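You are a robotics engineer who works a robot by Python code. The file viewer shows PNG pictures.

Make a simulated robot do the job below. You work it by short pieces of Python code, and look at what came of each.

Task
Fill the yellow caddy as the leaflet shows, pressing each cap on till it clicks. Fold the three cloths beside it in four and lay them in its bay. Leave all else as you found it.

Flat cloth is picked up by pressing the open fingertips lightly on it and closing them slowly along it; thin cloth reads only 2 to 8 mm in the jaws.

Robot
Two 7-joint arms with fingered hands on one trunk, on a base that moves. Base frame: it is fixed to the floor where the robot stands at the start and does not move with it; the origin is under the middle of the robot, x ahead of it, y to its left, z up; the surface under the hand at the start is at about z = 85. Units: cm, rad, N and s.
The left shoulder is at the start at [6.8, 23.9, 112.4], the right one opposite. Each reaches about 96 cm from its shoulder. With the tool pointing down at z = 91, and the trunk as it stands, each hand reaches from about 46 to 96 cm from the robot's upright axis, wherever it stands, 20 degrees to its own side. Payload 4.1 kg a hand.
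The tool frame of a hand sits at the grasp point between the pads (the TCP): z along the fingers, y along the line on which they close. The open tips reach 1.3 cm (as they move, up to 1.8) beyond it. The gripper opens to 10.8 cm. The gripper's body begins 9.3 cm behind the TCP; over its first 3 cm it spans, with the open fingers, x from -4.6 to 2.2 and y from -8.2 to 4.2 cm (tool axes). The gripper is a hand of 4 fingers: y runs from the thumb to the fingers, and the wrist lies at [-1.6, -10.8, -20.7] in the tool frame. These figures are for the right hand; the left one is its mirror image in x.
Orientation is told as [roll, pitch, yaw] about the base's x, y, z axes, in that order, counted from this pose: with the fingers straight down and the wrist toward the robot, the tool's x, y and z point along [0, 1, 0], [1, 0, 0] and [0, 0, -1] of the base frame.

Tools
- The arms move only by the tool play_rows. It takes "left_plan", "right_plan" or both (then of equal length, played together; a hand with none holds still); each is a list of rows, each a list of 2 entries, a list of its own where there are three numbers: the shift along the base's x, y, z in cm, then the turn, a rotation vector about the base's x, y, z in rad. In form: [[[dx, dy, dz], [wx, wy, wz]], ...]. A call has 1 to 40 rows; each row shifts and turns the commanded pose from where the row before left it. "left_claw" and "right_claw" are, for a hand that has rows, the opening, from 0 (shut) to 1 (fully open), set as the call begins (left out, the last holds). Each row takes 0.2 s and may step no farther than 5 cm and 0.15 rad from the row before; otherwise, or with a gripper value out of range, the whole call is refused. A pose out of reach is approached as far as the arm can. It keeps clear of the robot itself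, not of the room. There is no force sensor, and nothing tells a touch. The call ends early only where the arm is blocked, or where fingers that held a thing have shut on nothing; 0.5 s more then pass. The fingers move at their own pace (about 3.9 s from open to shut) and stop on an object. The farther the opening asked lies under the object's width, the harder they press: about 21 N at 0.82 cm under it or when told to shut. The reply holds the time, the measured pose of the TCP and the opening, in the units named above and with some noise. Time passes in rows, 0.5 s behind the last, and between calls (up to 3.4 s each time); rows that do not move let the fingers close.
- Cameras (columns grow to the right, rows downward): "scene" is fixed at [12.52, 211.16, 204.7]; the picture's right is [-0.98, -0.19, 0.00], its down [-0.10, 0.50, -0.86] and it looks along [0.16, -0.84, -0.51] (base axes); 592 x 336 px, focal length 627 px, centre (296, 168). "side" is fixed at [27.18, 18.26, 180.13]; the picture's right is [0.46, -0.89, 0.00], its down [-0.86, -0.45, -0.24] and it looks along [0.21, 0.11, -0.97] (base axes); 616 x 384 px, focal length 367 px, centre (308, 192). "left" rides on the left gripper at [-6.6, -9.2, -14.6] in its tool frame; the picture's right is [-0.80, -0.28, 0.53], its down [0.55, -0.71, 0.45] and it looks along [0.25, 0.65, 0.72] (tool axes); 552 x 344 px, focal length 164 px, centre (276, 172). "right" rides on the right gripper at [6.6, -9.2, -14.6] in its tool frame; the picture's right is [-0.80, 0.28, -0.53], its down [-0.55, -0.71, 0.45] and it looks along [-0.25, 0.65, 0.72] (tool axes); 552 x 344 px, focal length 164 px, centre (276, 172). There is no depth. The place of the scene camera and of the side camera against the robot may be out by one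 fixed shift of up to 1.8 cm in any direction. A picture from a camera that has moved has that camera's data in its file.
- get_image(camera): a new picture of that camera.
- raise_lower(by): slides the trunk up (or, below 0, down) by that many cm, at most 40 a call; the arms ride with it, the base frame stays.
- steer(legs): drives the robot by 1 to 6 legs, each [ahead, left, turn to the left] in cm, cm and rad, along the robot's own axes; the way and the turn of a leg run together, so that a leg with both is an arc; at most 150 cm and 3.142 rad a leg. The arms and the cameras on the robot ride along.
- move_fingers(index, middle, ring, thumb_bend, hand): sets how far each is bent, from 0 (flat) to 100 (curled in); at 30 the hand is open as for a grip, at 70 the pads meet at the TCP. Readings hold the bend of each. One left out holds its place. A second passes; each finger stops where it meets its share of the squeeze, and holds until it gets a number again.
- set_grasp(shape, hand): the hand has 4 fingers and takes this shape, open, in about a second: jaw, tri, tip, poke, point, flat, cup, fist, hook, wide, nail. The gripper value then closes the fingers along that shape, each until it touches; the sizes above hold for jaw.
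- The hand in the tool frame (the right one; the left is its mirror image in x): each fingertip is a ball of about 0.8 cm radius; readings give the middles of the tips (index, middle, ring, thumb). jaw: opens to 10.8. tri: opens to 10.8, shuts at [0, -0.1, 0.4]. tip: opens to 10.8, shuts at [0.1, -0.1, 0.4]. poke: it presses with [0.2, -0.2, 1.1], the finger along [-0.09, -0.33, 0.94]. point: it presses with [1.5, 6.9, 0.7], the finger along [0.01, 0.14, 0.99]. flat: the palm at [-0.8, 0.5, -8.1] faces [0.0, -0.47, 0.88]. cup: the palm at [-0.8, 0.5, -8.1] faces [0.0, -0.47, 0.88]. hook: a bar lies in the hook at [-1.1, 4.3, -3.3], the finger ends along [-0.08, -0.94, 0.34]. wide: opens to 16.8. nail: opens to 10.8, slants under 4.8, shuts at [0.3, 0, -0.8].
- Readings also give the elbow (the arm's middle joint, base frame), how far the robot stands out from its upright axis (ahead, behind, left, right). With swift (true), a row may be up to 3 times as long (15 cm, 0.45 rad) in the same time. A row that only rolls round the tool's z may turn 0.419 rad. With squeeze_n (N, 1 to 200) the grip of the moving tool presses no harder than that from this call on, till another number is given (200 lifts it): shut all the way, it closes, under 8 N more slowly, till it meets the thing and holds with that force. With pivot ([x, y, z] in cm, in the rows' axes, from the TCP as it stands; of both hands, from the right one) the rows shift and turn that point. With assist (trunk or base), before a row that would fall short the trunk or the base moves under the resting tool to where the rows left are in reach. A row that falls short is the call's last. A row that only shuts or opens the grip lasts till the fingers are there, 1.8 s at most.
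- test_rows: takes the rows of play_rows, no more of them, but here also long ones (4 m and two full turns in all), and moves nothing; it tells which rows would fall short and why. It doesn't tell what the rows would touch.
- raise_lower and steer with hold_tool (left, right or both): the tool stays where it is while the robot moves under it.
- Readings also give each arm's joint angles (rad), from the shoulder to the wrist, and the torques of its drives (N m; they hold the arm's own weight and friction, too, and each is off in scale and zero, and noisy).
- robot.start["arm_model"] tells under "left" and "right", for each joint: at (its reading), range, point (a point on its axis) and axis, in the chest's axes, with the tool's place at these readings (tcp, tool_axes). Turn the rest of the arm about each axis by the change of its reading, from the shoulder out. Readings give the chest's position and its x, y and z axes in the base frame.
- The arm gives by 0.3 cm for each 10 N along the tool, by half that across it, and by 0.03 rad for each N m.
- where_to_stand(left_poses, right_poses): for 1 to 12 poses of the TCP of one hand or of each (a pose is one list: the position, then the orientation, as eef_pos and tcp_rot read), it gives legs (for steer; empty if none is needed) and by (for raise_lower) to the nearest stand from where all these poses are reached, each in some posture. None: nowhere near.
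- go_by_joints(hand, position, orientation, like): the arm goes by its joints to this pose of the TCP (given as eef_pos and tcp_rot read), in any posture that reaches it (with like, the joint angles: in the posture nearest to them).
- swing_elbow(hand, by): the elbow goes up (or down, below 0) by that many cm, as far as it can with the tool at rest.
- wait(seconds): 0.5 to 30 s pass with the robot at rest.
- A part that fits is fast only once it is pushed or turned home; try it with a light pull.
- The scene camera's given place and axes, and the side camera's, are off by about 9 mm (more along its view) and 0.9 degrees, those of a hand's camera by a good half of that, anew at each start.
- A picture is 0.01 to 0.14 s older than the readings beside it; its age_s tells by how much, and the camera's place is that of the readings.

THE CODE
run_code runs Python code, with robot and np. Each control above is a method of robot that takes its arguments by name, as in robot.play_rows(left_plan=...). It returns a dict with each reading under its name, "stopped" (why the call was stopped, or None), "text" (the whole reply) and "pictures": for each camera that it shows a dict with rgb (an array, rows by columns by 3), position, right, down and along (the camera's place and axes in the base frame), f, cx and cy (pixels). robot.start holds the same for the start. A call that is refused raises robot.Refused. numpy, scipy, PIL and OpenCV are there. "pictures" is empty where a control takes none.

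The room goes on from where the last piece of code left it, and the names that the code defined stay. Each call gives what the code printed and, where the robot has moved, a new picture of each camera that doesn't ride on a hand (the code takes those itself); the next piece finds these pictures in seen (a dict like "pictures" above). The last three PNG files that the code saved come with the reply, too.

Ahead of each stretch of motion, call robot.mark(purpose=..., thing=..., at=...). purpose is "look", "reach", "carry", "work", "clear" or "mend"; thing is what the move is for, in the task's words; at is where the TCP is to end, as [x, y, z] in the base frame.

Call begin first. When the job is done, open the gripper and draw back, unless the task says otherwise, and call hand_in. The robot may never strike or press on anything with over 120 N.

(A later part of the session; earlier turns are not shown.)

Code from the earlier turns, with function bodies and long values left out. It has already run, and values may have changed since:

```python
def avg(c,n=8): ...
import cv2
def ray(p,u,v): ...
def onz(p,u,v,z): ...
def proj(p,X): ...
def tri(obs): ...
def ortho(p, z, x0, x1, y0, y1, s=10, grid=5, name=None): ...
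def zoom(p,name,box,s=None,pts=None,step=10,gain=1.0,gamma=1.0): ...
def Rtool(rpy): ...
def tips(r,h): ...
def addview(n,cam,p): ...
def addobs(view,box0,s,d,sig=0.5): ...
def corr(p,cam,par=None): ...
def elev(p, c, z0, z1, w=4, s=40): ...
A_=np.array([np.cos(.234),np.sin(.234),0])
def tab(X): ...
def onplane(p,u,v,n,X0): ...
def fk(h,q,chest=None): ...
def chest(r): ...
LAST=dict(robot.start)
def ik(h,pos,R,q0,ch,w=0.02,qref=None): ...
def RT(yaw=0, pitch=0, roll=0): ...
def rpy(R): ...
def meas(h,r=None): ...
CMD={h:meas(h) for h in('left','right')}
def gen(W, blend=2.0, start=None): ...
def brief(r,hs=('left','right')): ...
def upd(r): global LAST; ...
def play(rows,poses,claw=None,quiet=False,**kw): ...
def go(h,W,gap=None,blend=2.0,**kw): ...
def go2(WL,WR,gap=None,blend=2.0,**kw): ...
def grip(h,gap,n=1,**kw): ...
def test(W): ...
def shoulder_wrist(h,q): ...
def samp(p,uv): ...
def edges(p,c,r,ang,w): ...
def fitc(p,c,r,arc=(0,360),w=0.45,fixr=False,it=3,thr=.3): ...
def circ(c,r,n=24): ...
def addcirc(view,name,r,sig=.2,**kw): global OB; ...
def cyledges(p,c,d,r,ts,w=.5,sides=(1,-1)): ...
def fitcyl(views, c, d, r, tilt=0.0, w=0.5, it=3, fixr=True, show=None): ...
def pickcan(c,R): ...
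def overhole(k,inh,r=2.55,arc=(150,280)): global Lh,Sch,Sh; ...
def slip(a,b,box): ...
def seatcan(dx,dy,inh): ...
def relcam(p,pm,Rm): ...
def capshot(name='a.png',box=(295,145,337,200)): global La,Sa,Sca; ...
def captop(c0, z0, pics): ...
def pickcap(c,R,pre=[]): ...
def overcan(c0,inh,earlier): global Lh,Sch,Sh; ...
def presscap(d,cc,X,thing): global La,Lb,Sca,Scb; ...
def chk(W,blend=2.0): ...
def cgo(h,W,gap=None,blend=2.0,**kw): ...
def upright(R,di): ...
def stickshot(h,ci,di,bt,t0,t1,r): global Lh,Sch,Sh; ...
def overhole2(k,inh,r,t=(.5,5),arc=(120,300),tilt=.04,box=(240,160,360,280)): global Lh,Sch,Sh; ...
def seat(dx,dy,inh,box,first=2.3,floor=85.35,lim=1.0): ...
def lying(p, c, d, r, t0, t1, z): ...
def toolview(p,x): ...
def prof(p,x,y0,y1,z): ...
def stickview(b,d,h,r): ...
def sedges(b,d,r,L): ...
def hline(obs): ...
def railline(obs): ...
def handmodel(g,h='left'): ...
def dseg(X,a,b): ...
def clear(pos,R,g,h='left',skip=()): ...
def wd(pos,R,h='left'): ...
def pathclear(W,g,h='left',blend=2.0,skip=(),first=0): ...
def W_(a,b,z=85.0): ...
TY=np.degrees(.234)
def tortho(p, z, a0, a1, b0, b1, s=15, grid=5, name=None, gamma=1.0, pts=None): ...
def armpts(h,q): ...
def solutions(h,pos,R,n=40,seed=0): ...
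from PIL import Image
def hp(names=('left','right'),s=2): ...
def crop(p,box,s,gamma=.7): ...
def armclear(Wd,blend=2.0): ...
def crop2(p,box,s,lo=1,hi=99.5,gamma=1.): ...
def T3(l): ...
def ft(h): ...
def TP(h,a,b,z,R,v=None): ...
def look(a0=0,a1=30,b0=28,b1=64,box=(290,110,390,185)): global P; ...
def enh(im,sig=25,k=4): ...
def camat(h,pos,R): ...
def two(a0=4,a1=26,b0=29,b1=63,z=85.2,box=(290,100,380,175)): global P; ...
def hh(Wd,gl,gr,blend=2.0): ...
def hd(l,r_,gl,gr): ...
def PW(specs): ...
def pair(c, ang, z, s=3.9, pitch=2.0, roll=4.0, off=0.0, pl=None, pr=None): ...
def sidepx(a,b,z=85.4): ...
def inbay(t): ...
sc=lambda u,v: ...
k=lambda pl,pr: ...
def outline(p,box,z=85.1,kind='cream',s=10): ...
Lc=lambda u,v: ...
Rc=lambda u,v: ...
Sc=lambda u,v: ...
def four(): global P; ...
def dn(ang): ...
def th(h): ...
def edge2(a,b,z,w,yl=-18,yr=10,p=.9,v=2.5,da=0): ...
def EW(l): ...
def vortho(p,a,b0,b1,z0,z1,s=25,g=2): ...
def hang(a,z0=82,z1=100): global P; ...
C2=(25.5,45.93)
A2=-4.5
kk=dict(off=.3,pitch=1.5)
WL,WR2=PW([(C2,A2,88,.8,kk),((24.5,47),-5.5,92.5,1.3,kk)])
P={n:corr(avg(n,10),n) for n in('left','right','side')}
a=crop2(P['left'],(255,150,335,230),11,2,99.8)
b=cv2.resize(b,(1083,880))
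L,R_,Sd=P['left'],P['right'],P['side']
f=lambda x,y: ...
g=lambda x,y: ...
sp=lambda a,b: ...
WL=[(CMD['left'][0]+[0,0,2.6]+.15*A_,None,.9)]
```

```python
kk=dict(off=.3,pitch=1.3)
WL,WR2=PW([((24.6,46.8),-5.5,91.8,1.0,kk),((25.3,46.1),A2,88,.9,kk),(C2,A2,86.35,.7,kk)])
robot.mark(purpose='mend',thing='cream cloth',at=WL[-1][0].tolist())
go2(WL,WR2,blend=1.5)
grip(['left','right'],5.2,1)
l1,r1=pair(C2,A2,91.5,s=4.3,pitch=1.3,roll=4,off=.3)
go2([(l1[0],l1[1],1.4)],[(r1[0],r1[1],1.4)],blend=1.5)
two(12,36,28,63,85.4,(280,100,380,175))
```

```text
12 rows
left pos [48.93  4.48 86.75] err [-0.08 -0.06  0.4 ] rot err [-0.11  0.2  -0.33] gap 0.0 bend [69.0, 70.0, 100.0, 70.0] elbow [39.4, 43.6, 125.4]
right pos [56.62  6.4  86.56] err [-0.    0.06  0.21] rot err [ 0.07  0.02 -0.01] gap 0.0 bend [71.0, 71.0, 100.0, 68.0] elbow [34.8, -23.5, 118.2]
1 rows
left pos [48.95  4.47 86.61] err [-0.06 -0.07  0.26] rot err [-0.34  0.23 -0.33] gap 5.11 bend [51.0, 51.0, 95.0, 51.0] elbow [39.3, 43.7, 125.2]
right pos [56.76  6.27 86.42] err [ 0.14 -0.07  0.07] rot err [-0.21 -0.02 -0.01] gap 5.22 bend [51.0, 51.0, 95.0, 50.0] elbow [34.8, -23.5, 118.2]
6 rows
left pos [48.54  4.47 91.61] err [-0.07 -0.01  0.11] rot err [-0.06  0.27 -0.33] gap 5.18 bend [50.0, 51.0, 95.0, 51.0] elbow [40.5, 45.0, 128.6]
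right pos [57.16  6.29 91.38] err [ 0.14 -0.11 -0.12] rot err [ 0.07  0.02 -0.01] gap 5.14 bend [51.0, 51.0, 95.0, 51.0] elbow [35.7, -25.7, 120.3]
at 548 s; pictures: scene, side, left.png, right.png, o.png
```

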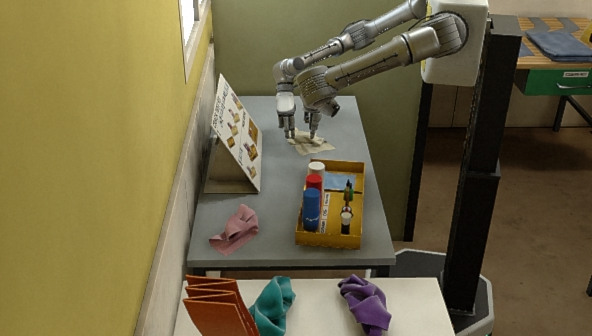

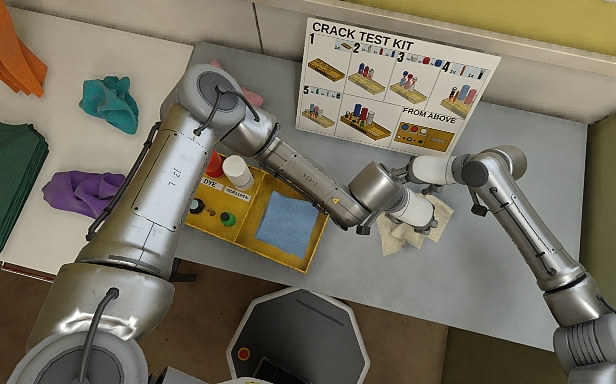

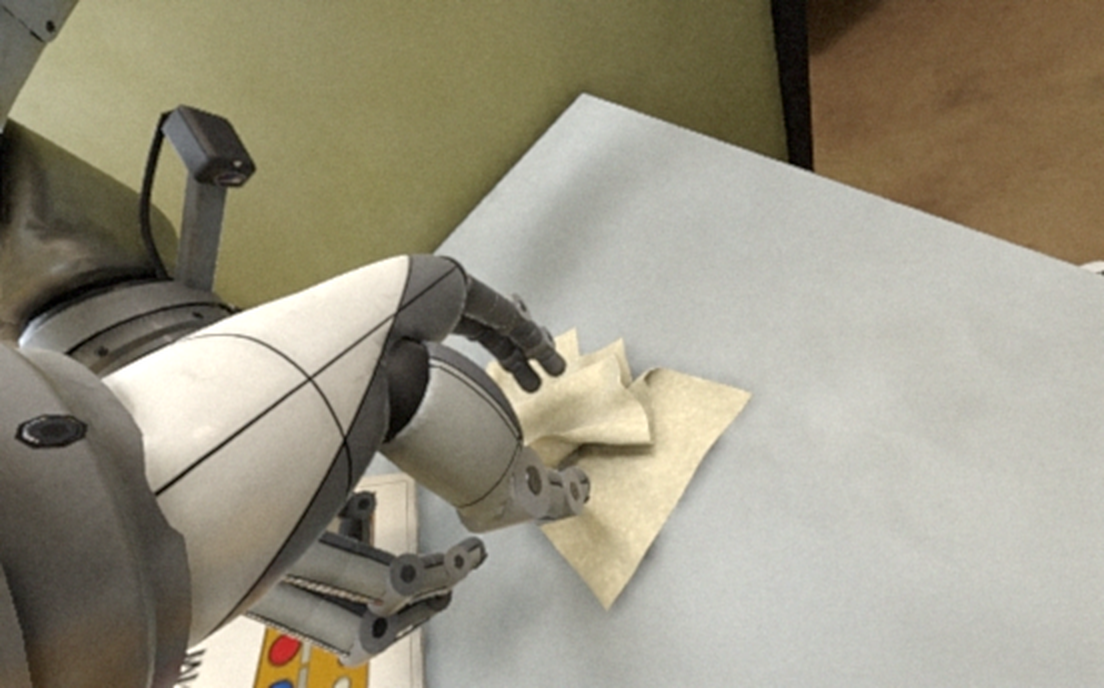

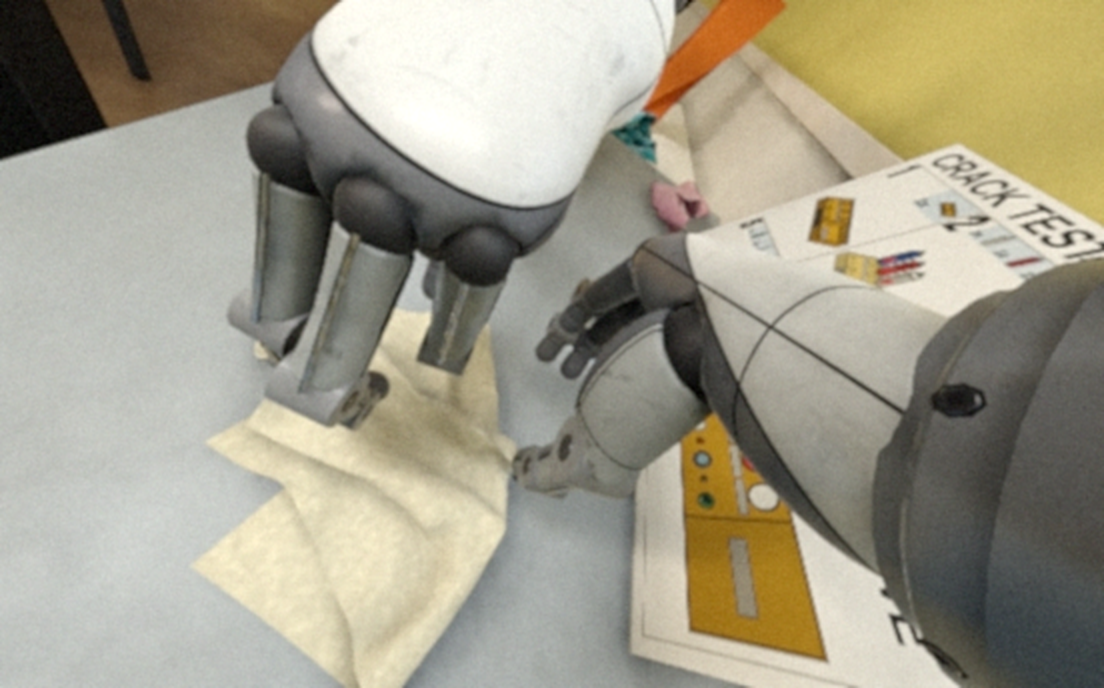

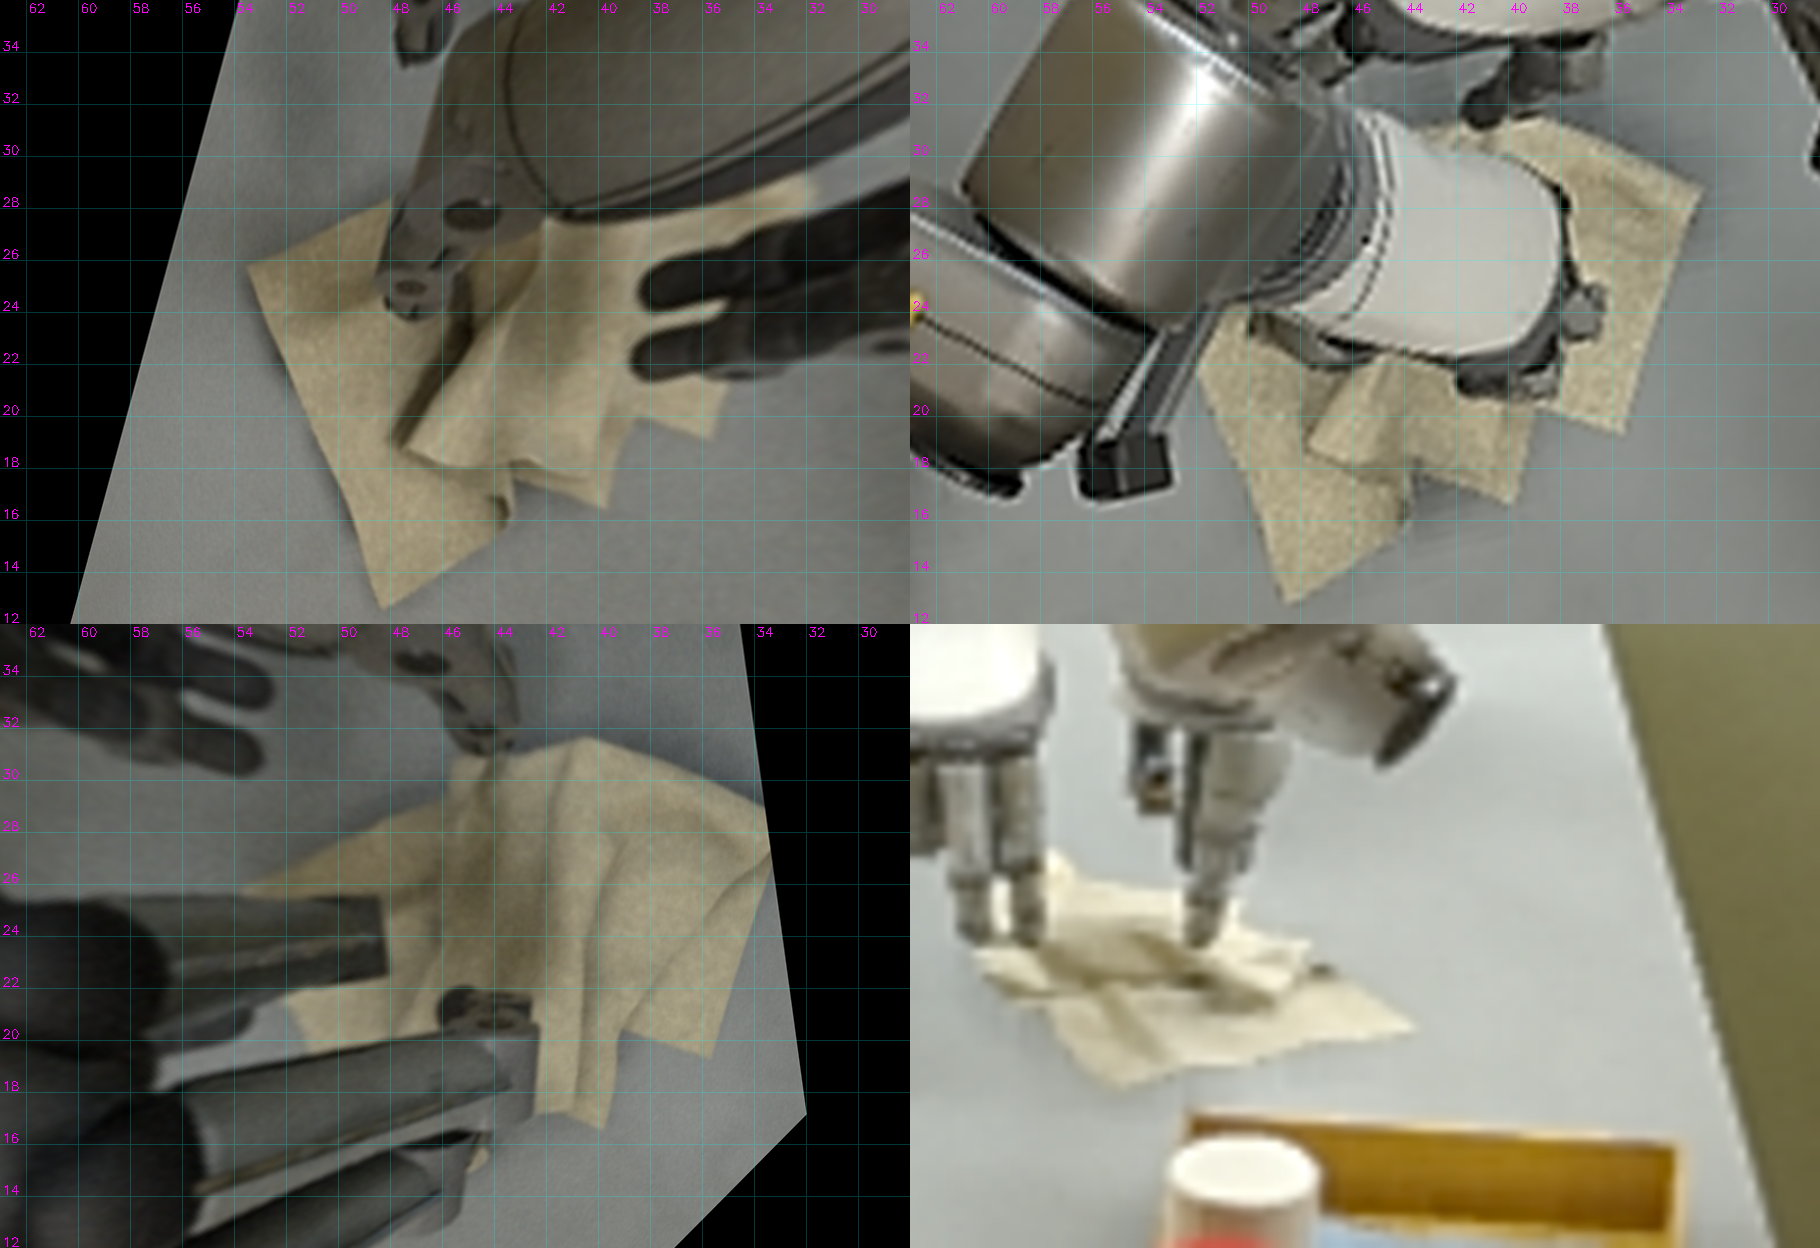

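```python
RL=RT(TY+20,.9,0);pl=W_(23.65,50.1,86.05)
WL=[(W_(20,50,93),RT(TY-55,1,0),2.4,.14),(W_(22,51,92),RT(TY-5,1,0),2.4,.14),(pl+[0,0,3.5],RL,2,.14)]
WR2=[(W_(32,39,94),RT(TY+68,1,0),2.4,.14),(W_(32,33,94),RT(TY+45,1,0),2.4,.14),(W_(31,31,94),RT(TY+30,1,0),2.4,.14)]
Wd={'left':WL,'right':WR2}
ok=chk(Wd);armclear(Wd);hh(Wd,5,5);pathclear(WR2,5,'right');print(hd((pl,RL),WR2[-1][:2],4.4,4.4))
```

```text
left 17 rows; wrist distance 47.6..55.7 max step 0.94 0.133
right 17 rows; wrist distance 57.1..65.4 max step 1.48 0.080
in reach
left arm clearance (np.float64(6.0), 'hBrush', 13) ik err 0.00 end q [ 0.56  0.18 -1.26  1.59 -0.05 -1.8   1.9 ] elbow [  7.  81. 110.]
right arm clearance (np.float64(6.8), 'partition', 14) ik err 0.00 end q [ 0.53  0.7  -0.82  1.71  0.79 -0.9   0.11] elbow [-10.  12. 117.]
hand to hand (2.7, 0)
least clearance ((np.float64(8.69), 'leaflet'), 7)
7.42
at 548 s; pictures: scene, side
```

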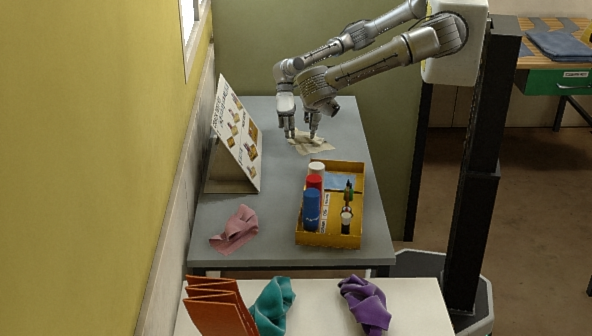

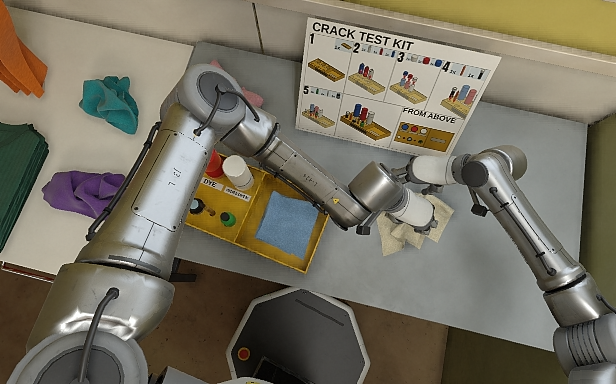

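```python
robot.mark(purpose='mend',thing='cream cloth',at=pl.tolist())
go2(WL,WR2,gap=4.4)
print(tab(tips(LAST,'left')).round(2).tolist())
two(10,36,28,58,85.4,(280,100,380,175))
```

```text
17 rows
left pos [49.91  8.98 89.64] err [-0.14 -0.09  0.09] rot err [ 0.04  0.14 -0.  ] gap 4.37 bend [54.0, 53.0, 95.0, 53.0] elbow [26.5, 35.5, 109.5]
right pos [61.73 -7.93 93.91] err [ 0.1  -0.12 -0.09] rot err [-0.14 -0.02  0.08] gap 4.4 bend [54.0, 54.0, 95.0, 54.0] elbow [26.0, -35.7, 117.2]
[[26.58, 50.27, 89.33], [25.96, 52.02, 89.22], [21.72, 52.26, 95.65], [20.57, 49.16, 89.25]]
at 552 s; pictures: scene, side, left.png, right.png, o.png
```

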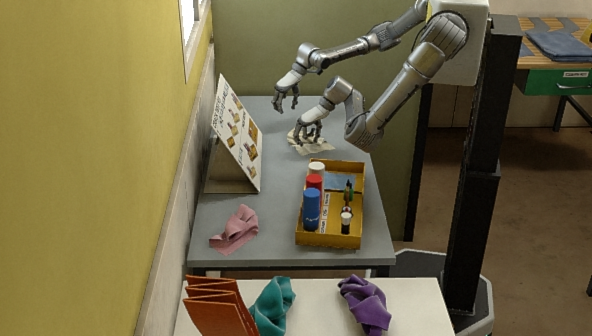

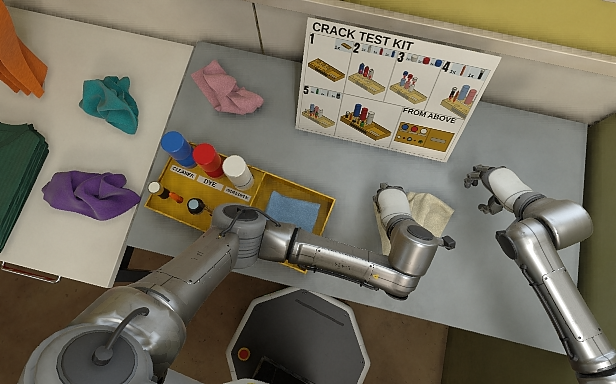

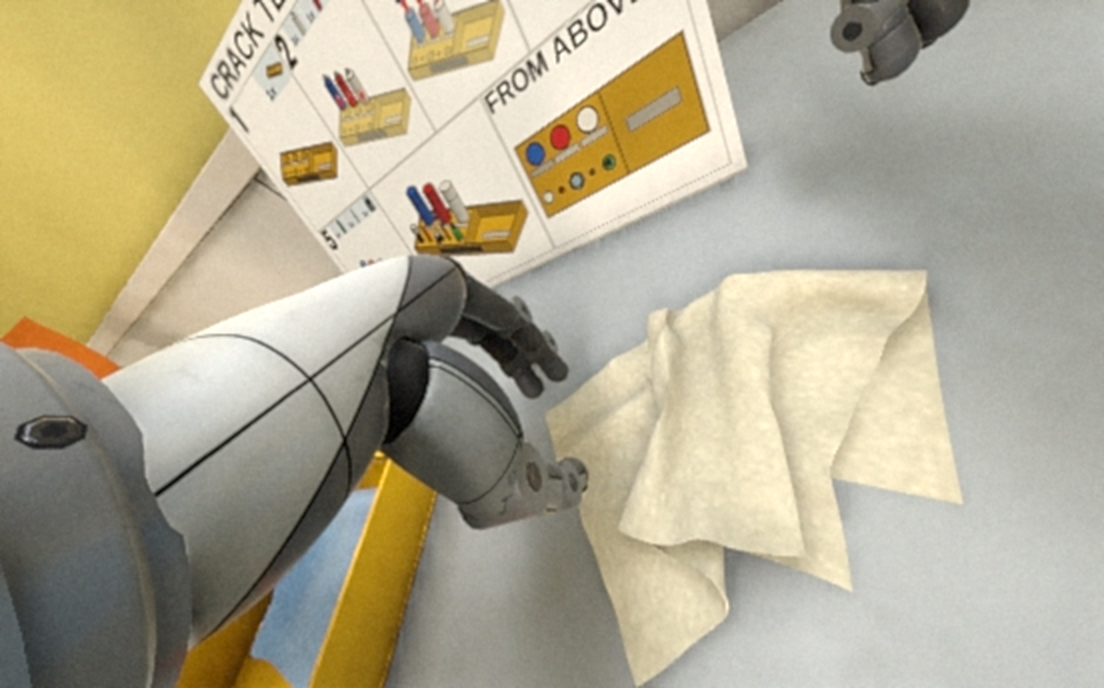

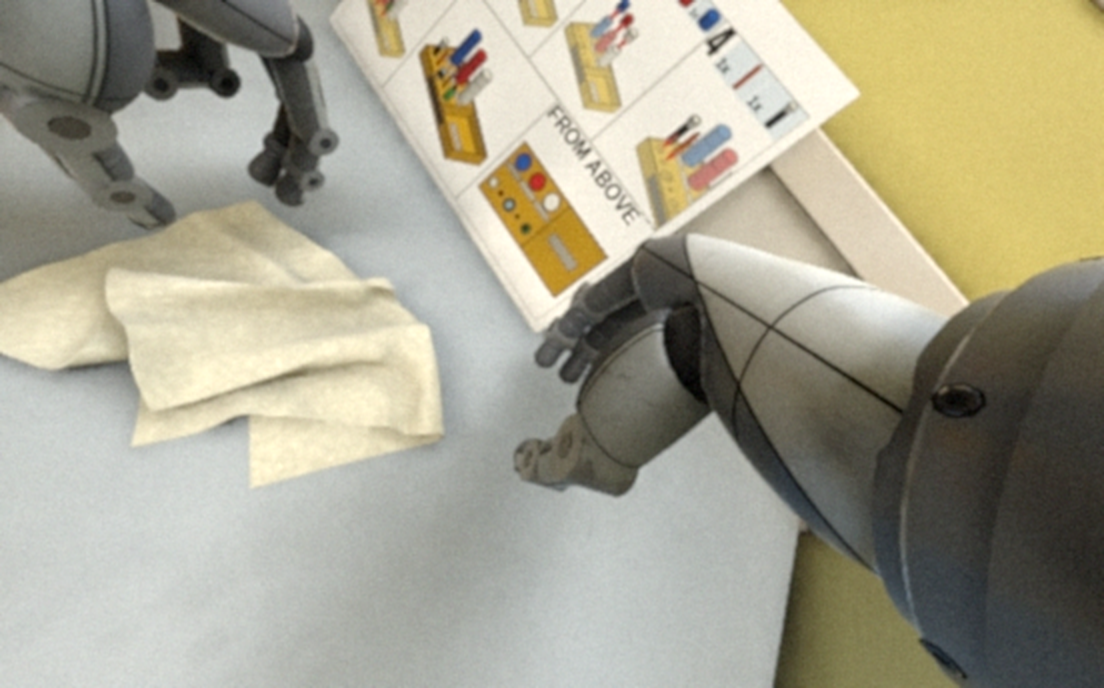

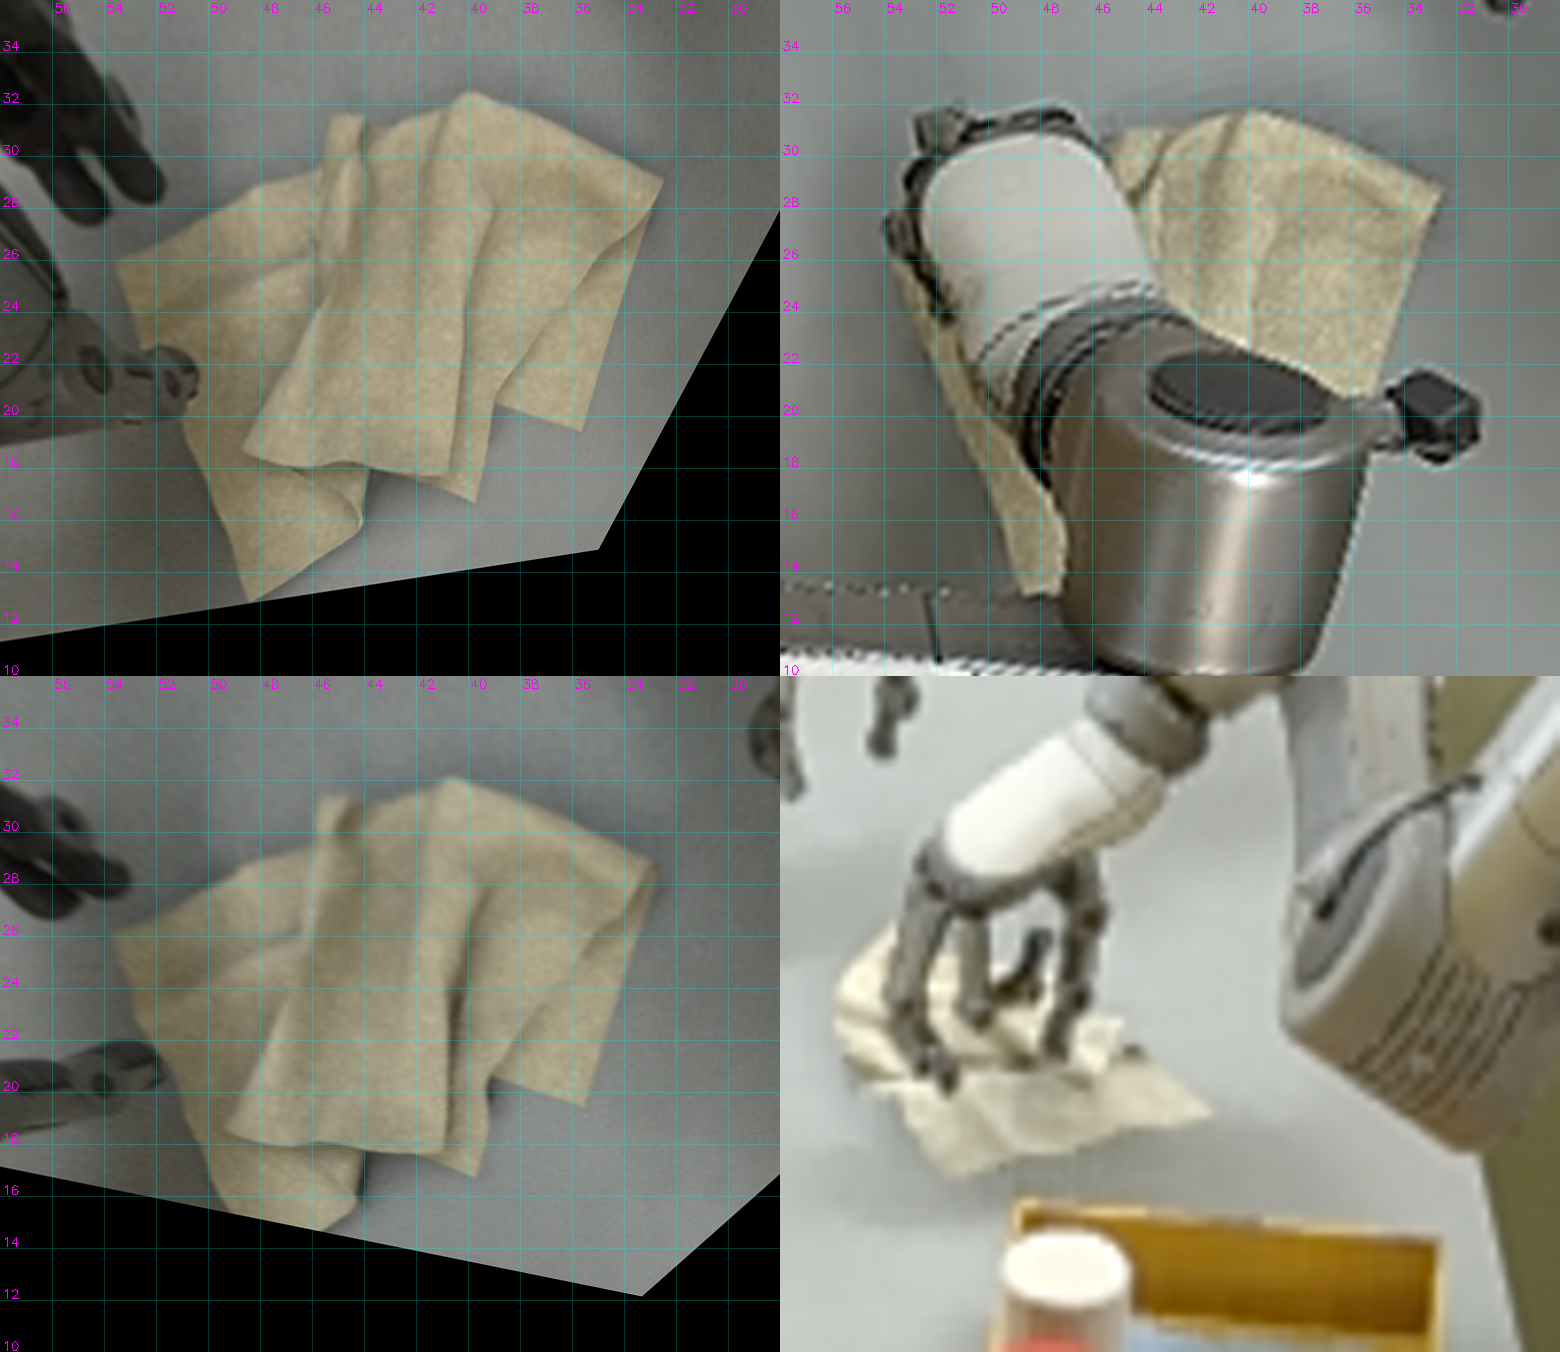

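```python
pl=W_(24.3,50.3,86.08)
go('left',[(pl,None,1.0)],blend=1.5)
print(tab(tips(LAST,'left')).round(2).tolist())
grip('left',0,1,squeeze_n=7)
P=hp();a=crop2(P['left'],(255,160,345,260),9,2,99.8);b=crop2(P['right'],(40,70,190,170),7,2,99.8)
Image.fromarray(np.hstack([a[:700],b])).save('o.png')
```

```text
6 rows
left pos [50.51  9.27 86.34] err [-0.12 -0.14  0.26] rot err [-0.02  0.24 -0.23] gap 4.4 bend [54.0, 54.0, 95.0, 53.0] elbow [26.3, 35.4, 109.3]
[[27.23, 50.41, 86.02], [26.62, 52.15, 85.92], [22.39, 52.41, 92.35], [21.21, 49.32, 85.95]]
1 rows
left pos [50.5   9.26 86.41] err [-0.13 -0.15  0.33] rot err [-0.05  0.08 -0.23] gap 0.0 bend [71.0, 71.0, 98.0, 68.0] elbow [26.3, 35.4, 109.3]
at 556 s; pictures: scene, side, left.png, right.png, o.png
```

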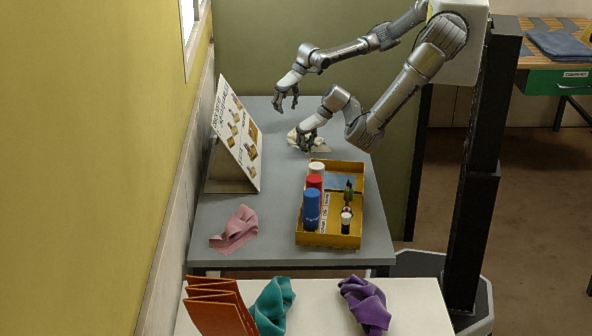

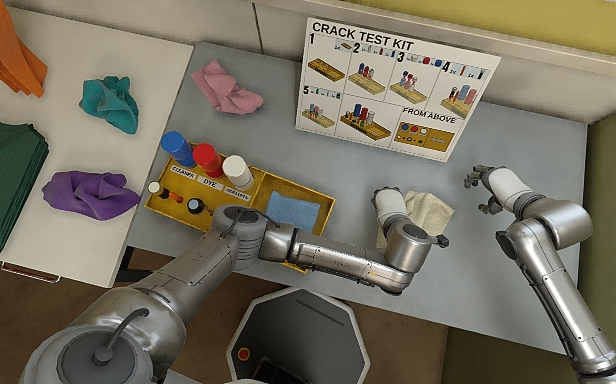

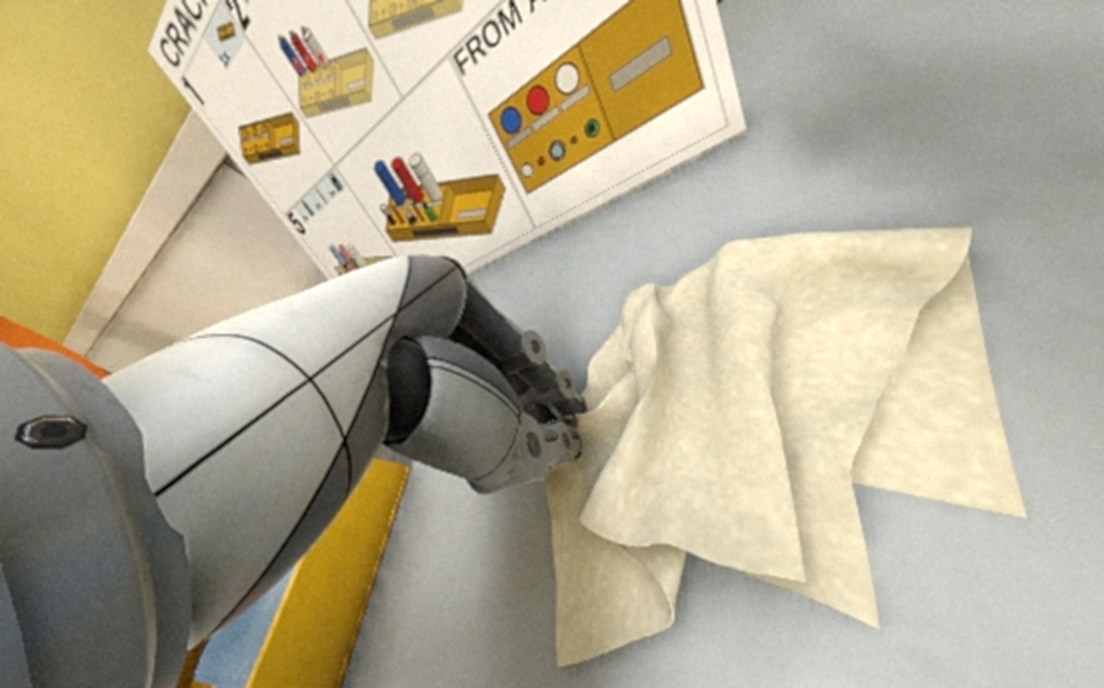

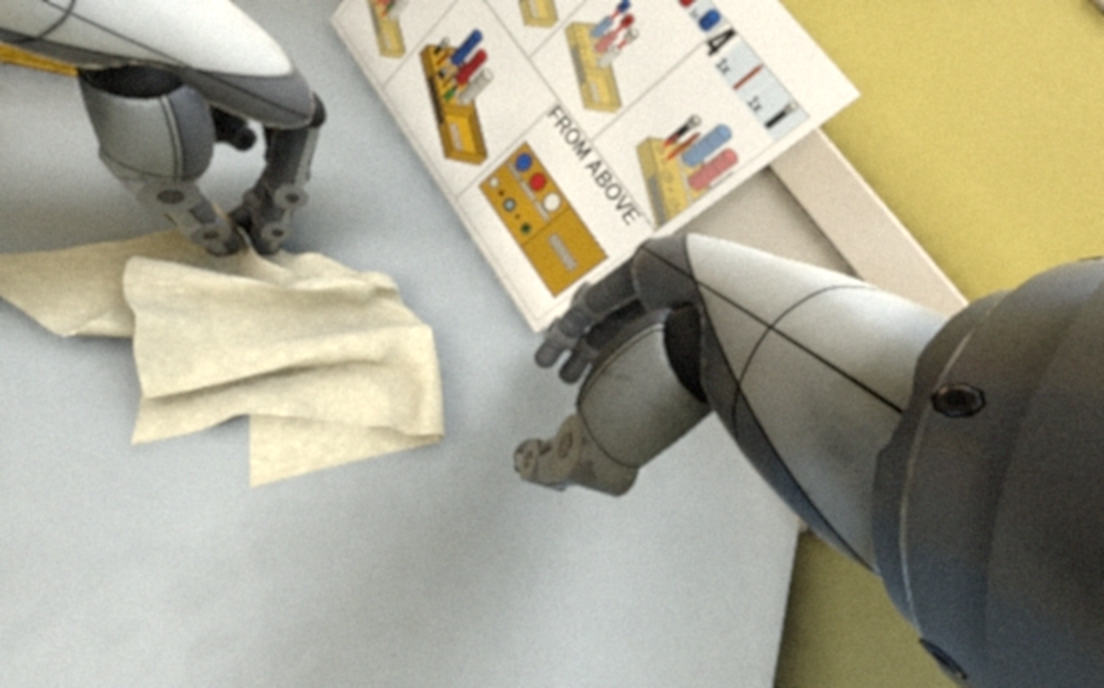

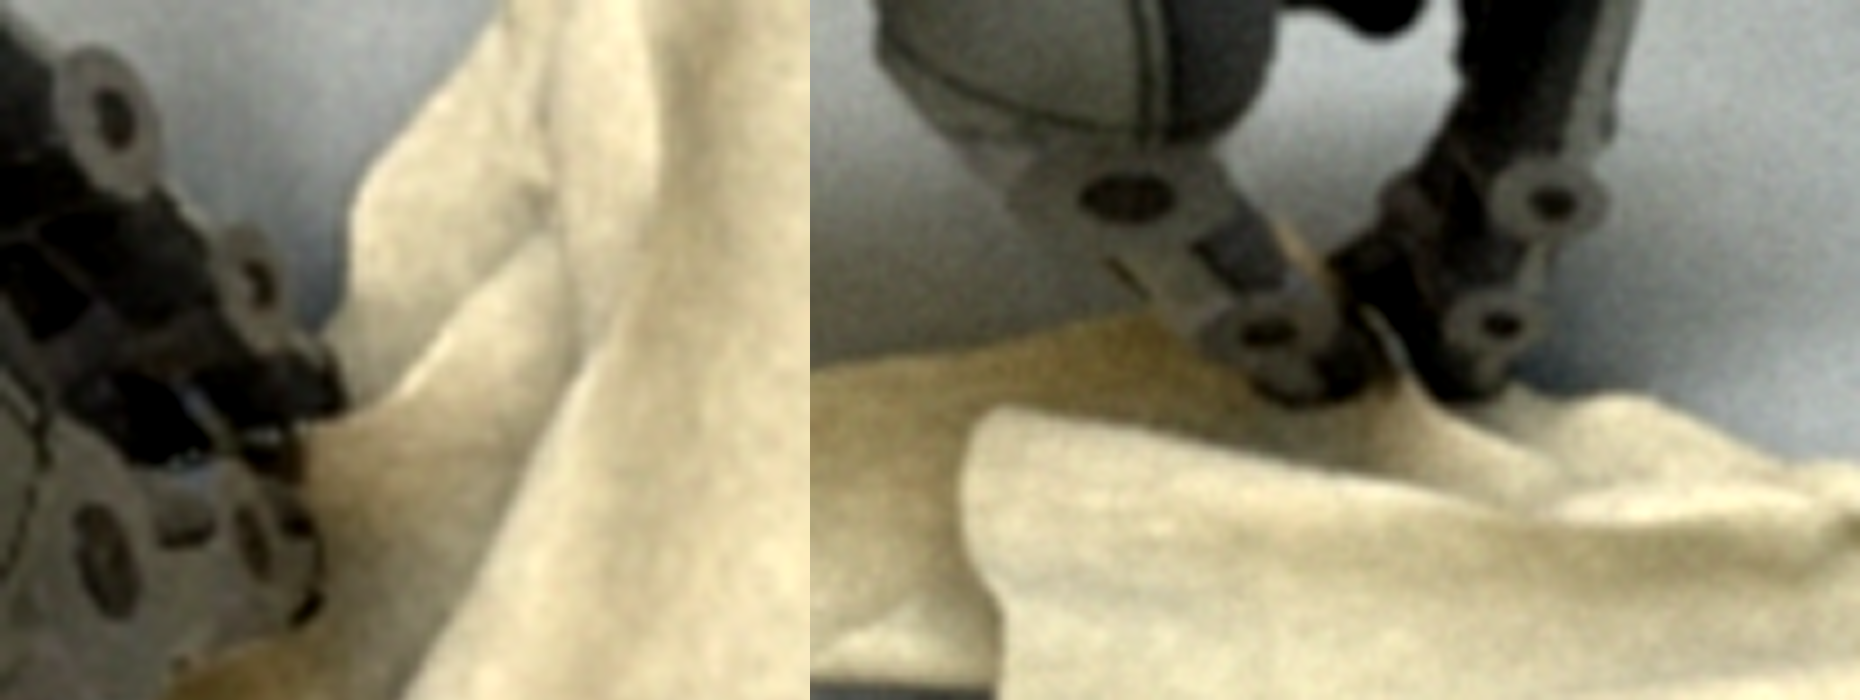

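```python
WL=[(W_(24.4,50.8,87.8),None,.8),(W_(27.5,57.5,89),RT(TY-12,1,0),1.3,.1)]
WR2=[(None,None,1),(W_(29,33,92),RT(TY,1,0),1.5,.1)]
Wd={'left':WL,'right':WR2}
if chk(Wd):
    armclear(Wd);hh(Wd,0,4.4);pathclear(WL,0,'left');pathclear(WR2,4.4,'right')
    robot.mark(purpose='mend',thing='cream cloth',at=WL[-1][0].tolist())
    go2(WL,WR2)
    two(12,38,28,62,85.4,(280,100,380,175))
```

```text
left 10 rows; wrist distance 51.1..58.1 max step 1.30 0.097
right 10 rows; wrist distance 53.4..57.3 max step 0.60 0.091
in reach
left arm clearance (np.float64(5.6), 'hBrush', 6) ik err 0.00 end q [ 0.6   0.57 -1.36  1.81  0.02 -1.31  1.57] elbow [ 11.  94. 115.]
right arm clearance (np.float64(6.9), 'partition', 2) ik err 0.00 end q [ 0.35  0.49 -0.73  1.75  0.2  -1.12  0.68] elbow [-14.  19. 110.]
hand to hand (6.9, 3)
least clearance ((np.float64(4.93), 'rim'), 10)
least clearance ((np.float64(10.12), 'leaflet'), 0)
10 rows
left pos [51.97 17.17 89.12] err [-0.11  0.01  0.12] rot err [ 0.   -0.09 -0.09] gap 0.0 bend [70.0, 71.0, 100.0, 70.0] elbow [27.6, 49.5, 114.4]
right pos [59.29 -6.42 91.9 ] err [ 0.07 -0.09 -0.1 ] rot err [0.12 0.23 0.17] gap 4.4 bend [54.0, 54.0, 95.0, 54.0] elbow [20.6, -29.8, 109.9]
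at 559 s; pictures: scene, side, left.png, right.png, o.png
```

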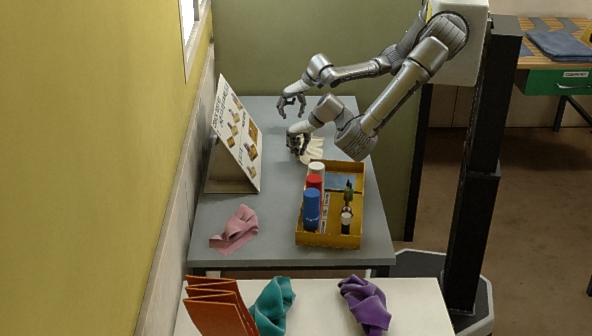

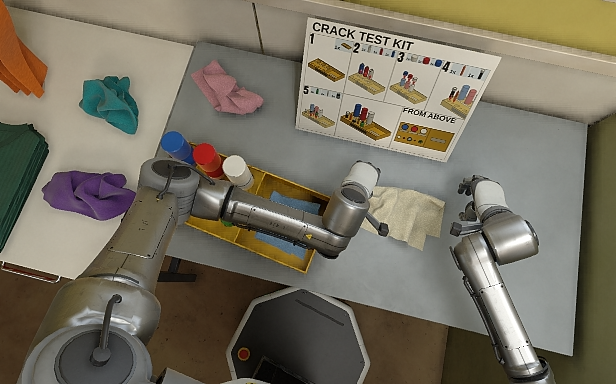

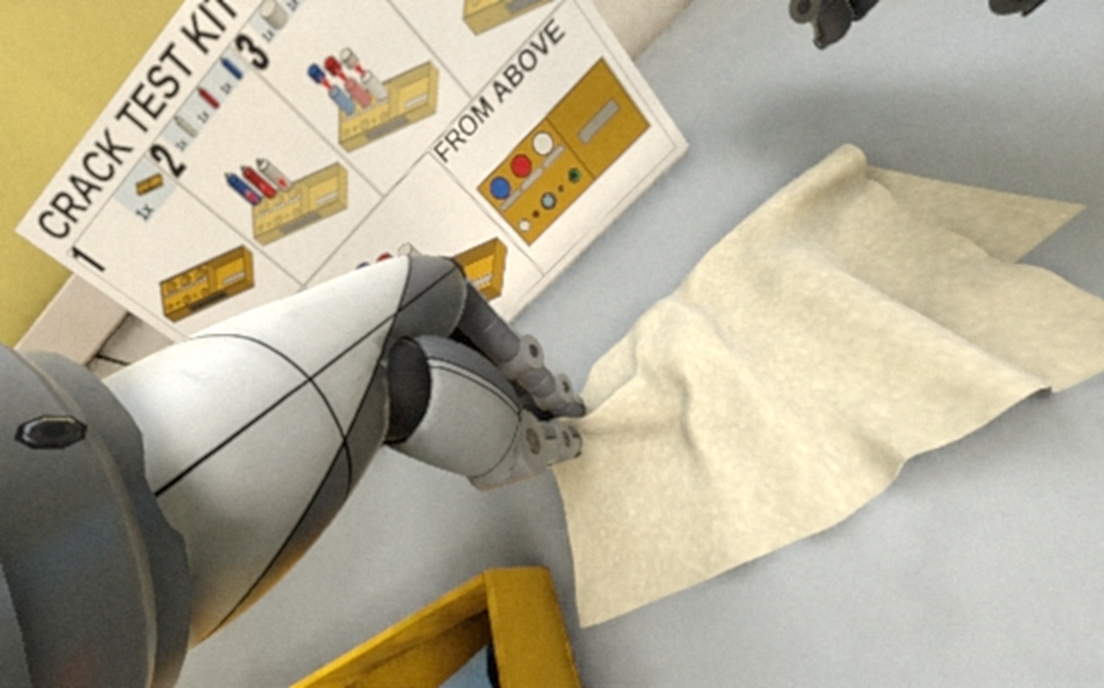

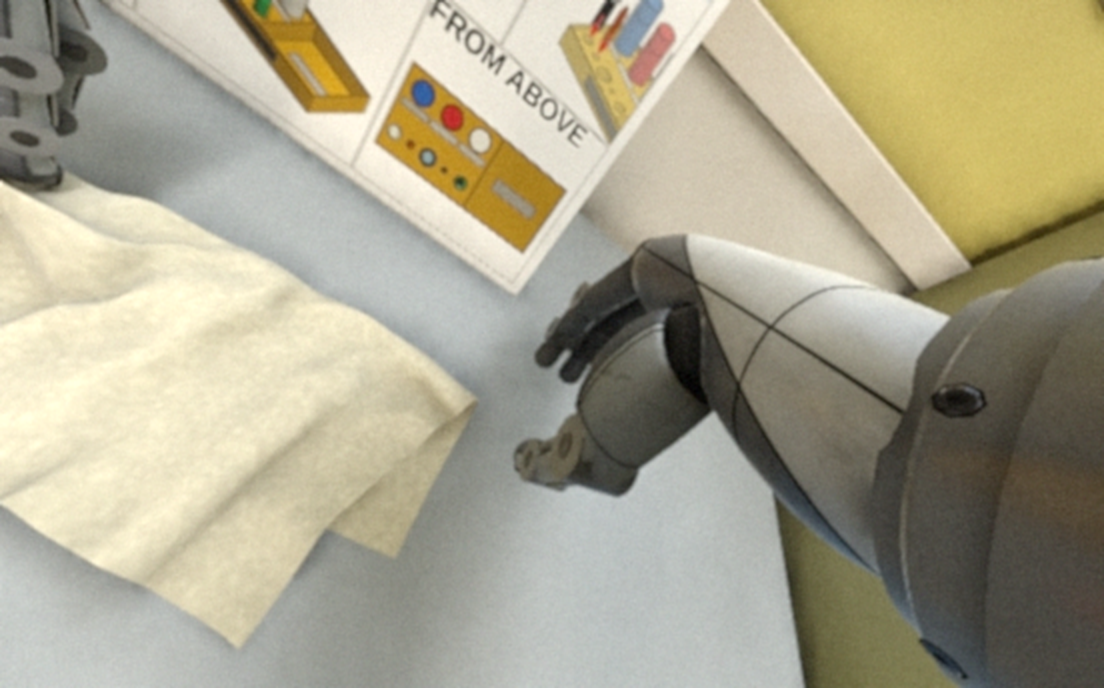

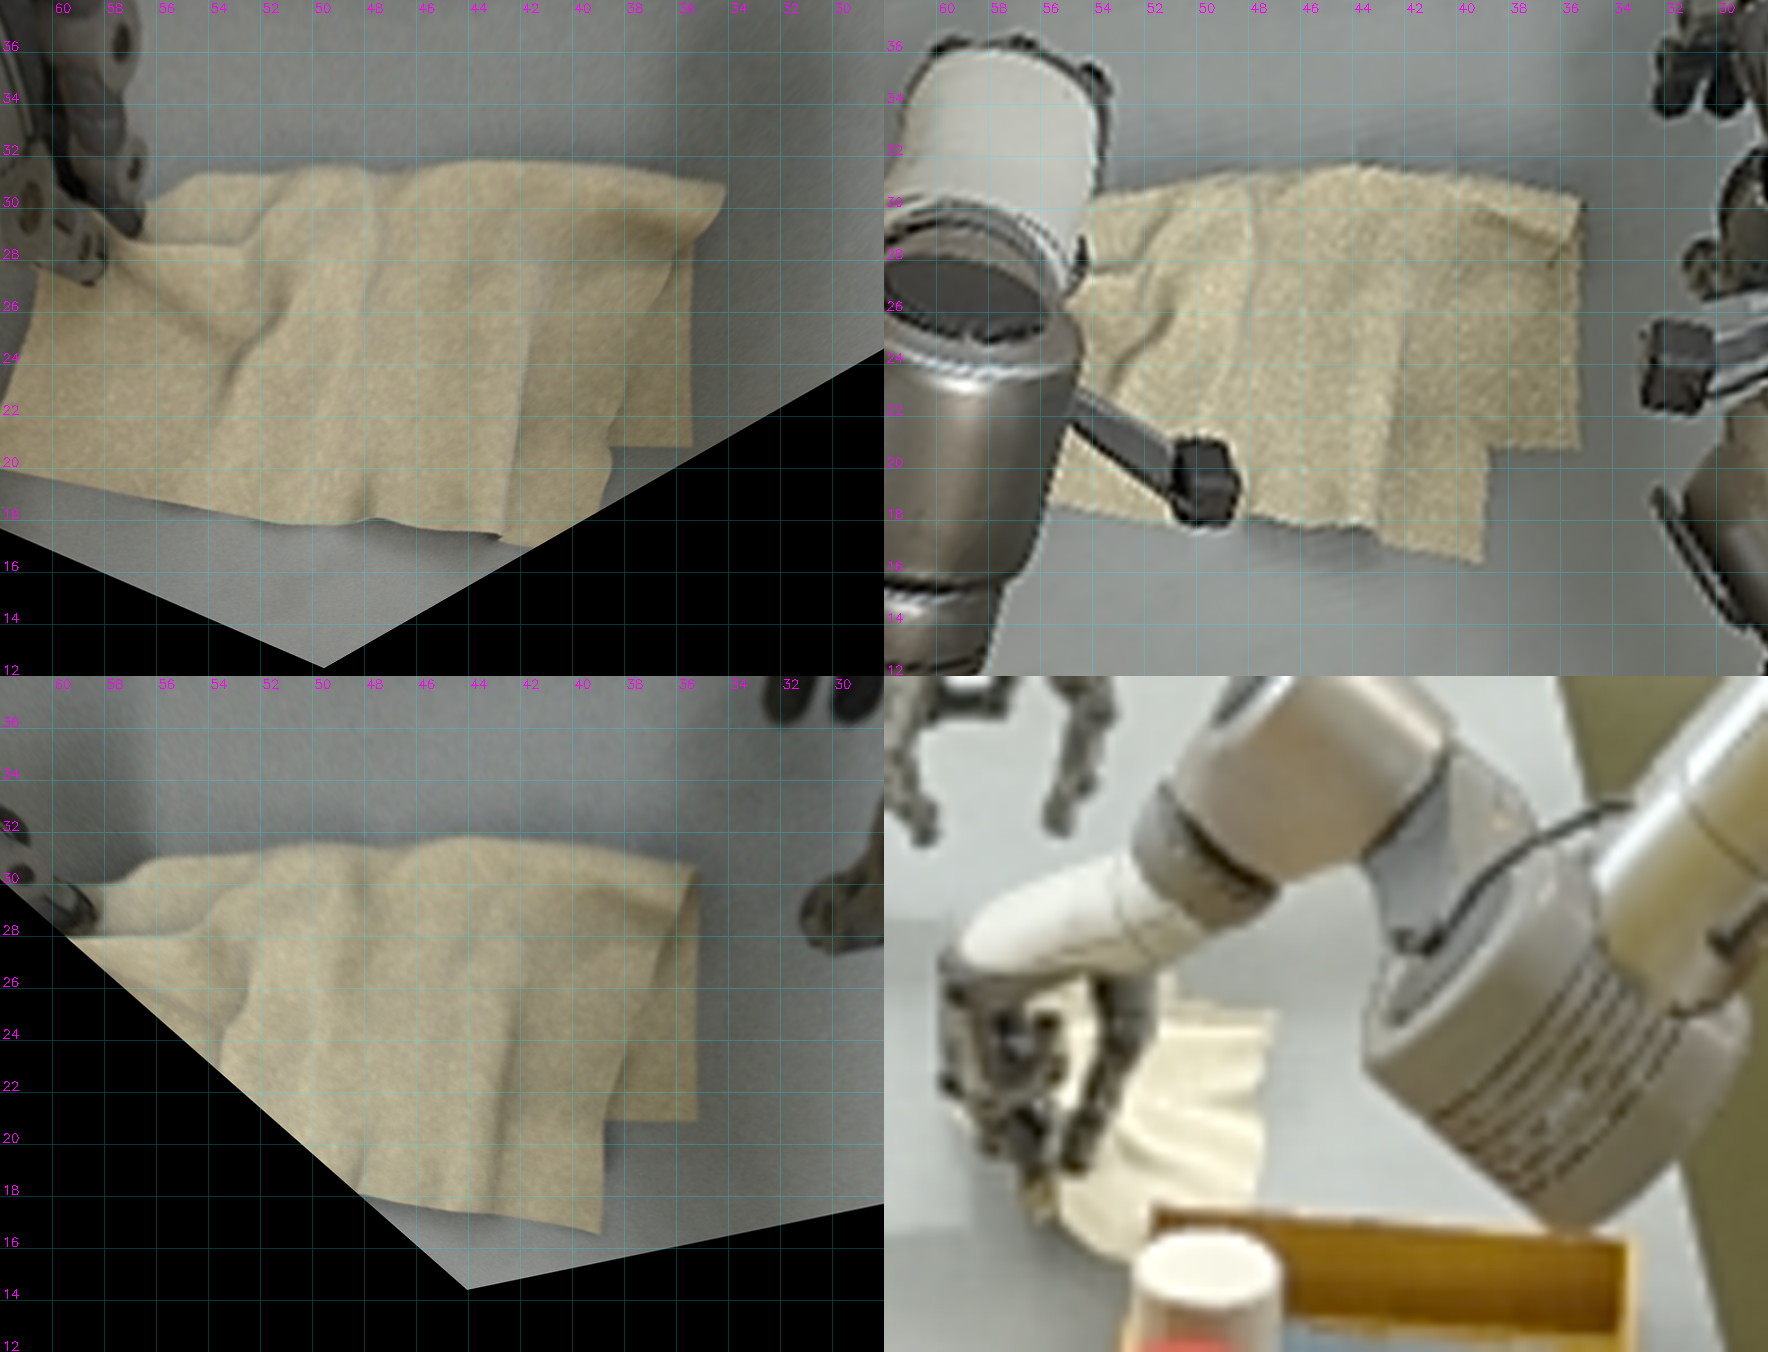

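```python
RR=RT(TY-10,.9,0);pr=W_(27.2,38.45,86.08)
WR2=[(pr+[0,0,3],RR,1.8),(pr,None,1.0)]
Wd={'left':[(None,None,1)]*2,'right':WR2};hh(Wd,0,4.4)
robot.mark(purpose='mend',thing='cream cloth',at=pr.tolist())
go('right',WR2);print(tab(tips(LAST,'right')).round(2).tolist())
grip('right',0,1,squeeze_n=7)
WL=[(None,None,1),(W_(27,57.2,91),RT(TY-8,0,0),1.3)];WR2=[(pr+[0,0,1.8],None,.8),(W_(27,37.6,91),RT(TY,0,0),1.3)]
go2(WL,WR2)
two(12,38,28,62,85.4,(280,100,380,175))
```

```text
hand to hand (2.3, 6)
9 rows
right pos [56.32 -1.46 86.36] err [ 0.12 -0.02  0.28] rot err [0.09 0.33 0.43] gap 4.48 bend [54.0, 54.0, 95.0, 53.0] elbow [17.9, -23.7, 106.5]
[[30.41, 38.8, 85.98], [30.14, 36.92, 85.99], [26.06, 35.87, 92.32], [24.32, 38.71, 85.96]]
1 rows
right pos [56.33 -1.39 86.49] err [0.13 0.05 0.41] rot err [0.1  0.22 0.43] gap 0.0 bend [71.0, 71.0, 98.0, 69.0] elbow [17.9, -23.7, 106.5]
7 rows
left pos [51.49 16.8  91.14] err [-0.17  0.05  0.14] rot err [-0.17 -0.02 -0.19] gap 0.0 bend [70.0, 71.0, 100.0, 70.0] elbow [27.8, 48.9, 114.3]
right pos [56.3  -2.39 90.9 ] err [ 0.09 -0.08 -0.1 ] rot err [-0.17 -0.04  0.29] gap 0.0 bend [71.0, 71.0, 100.0, 70.0] elbow [19.4, -27.41, 108.4]
at 566 s; pictures: scene, side, left.png, right.png, o.png
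```

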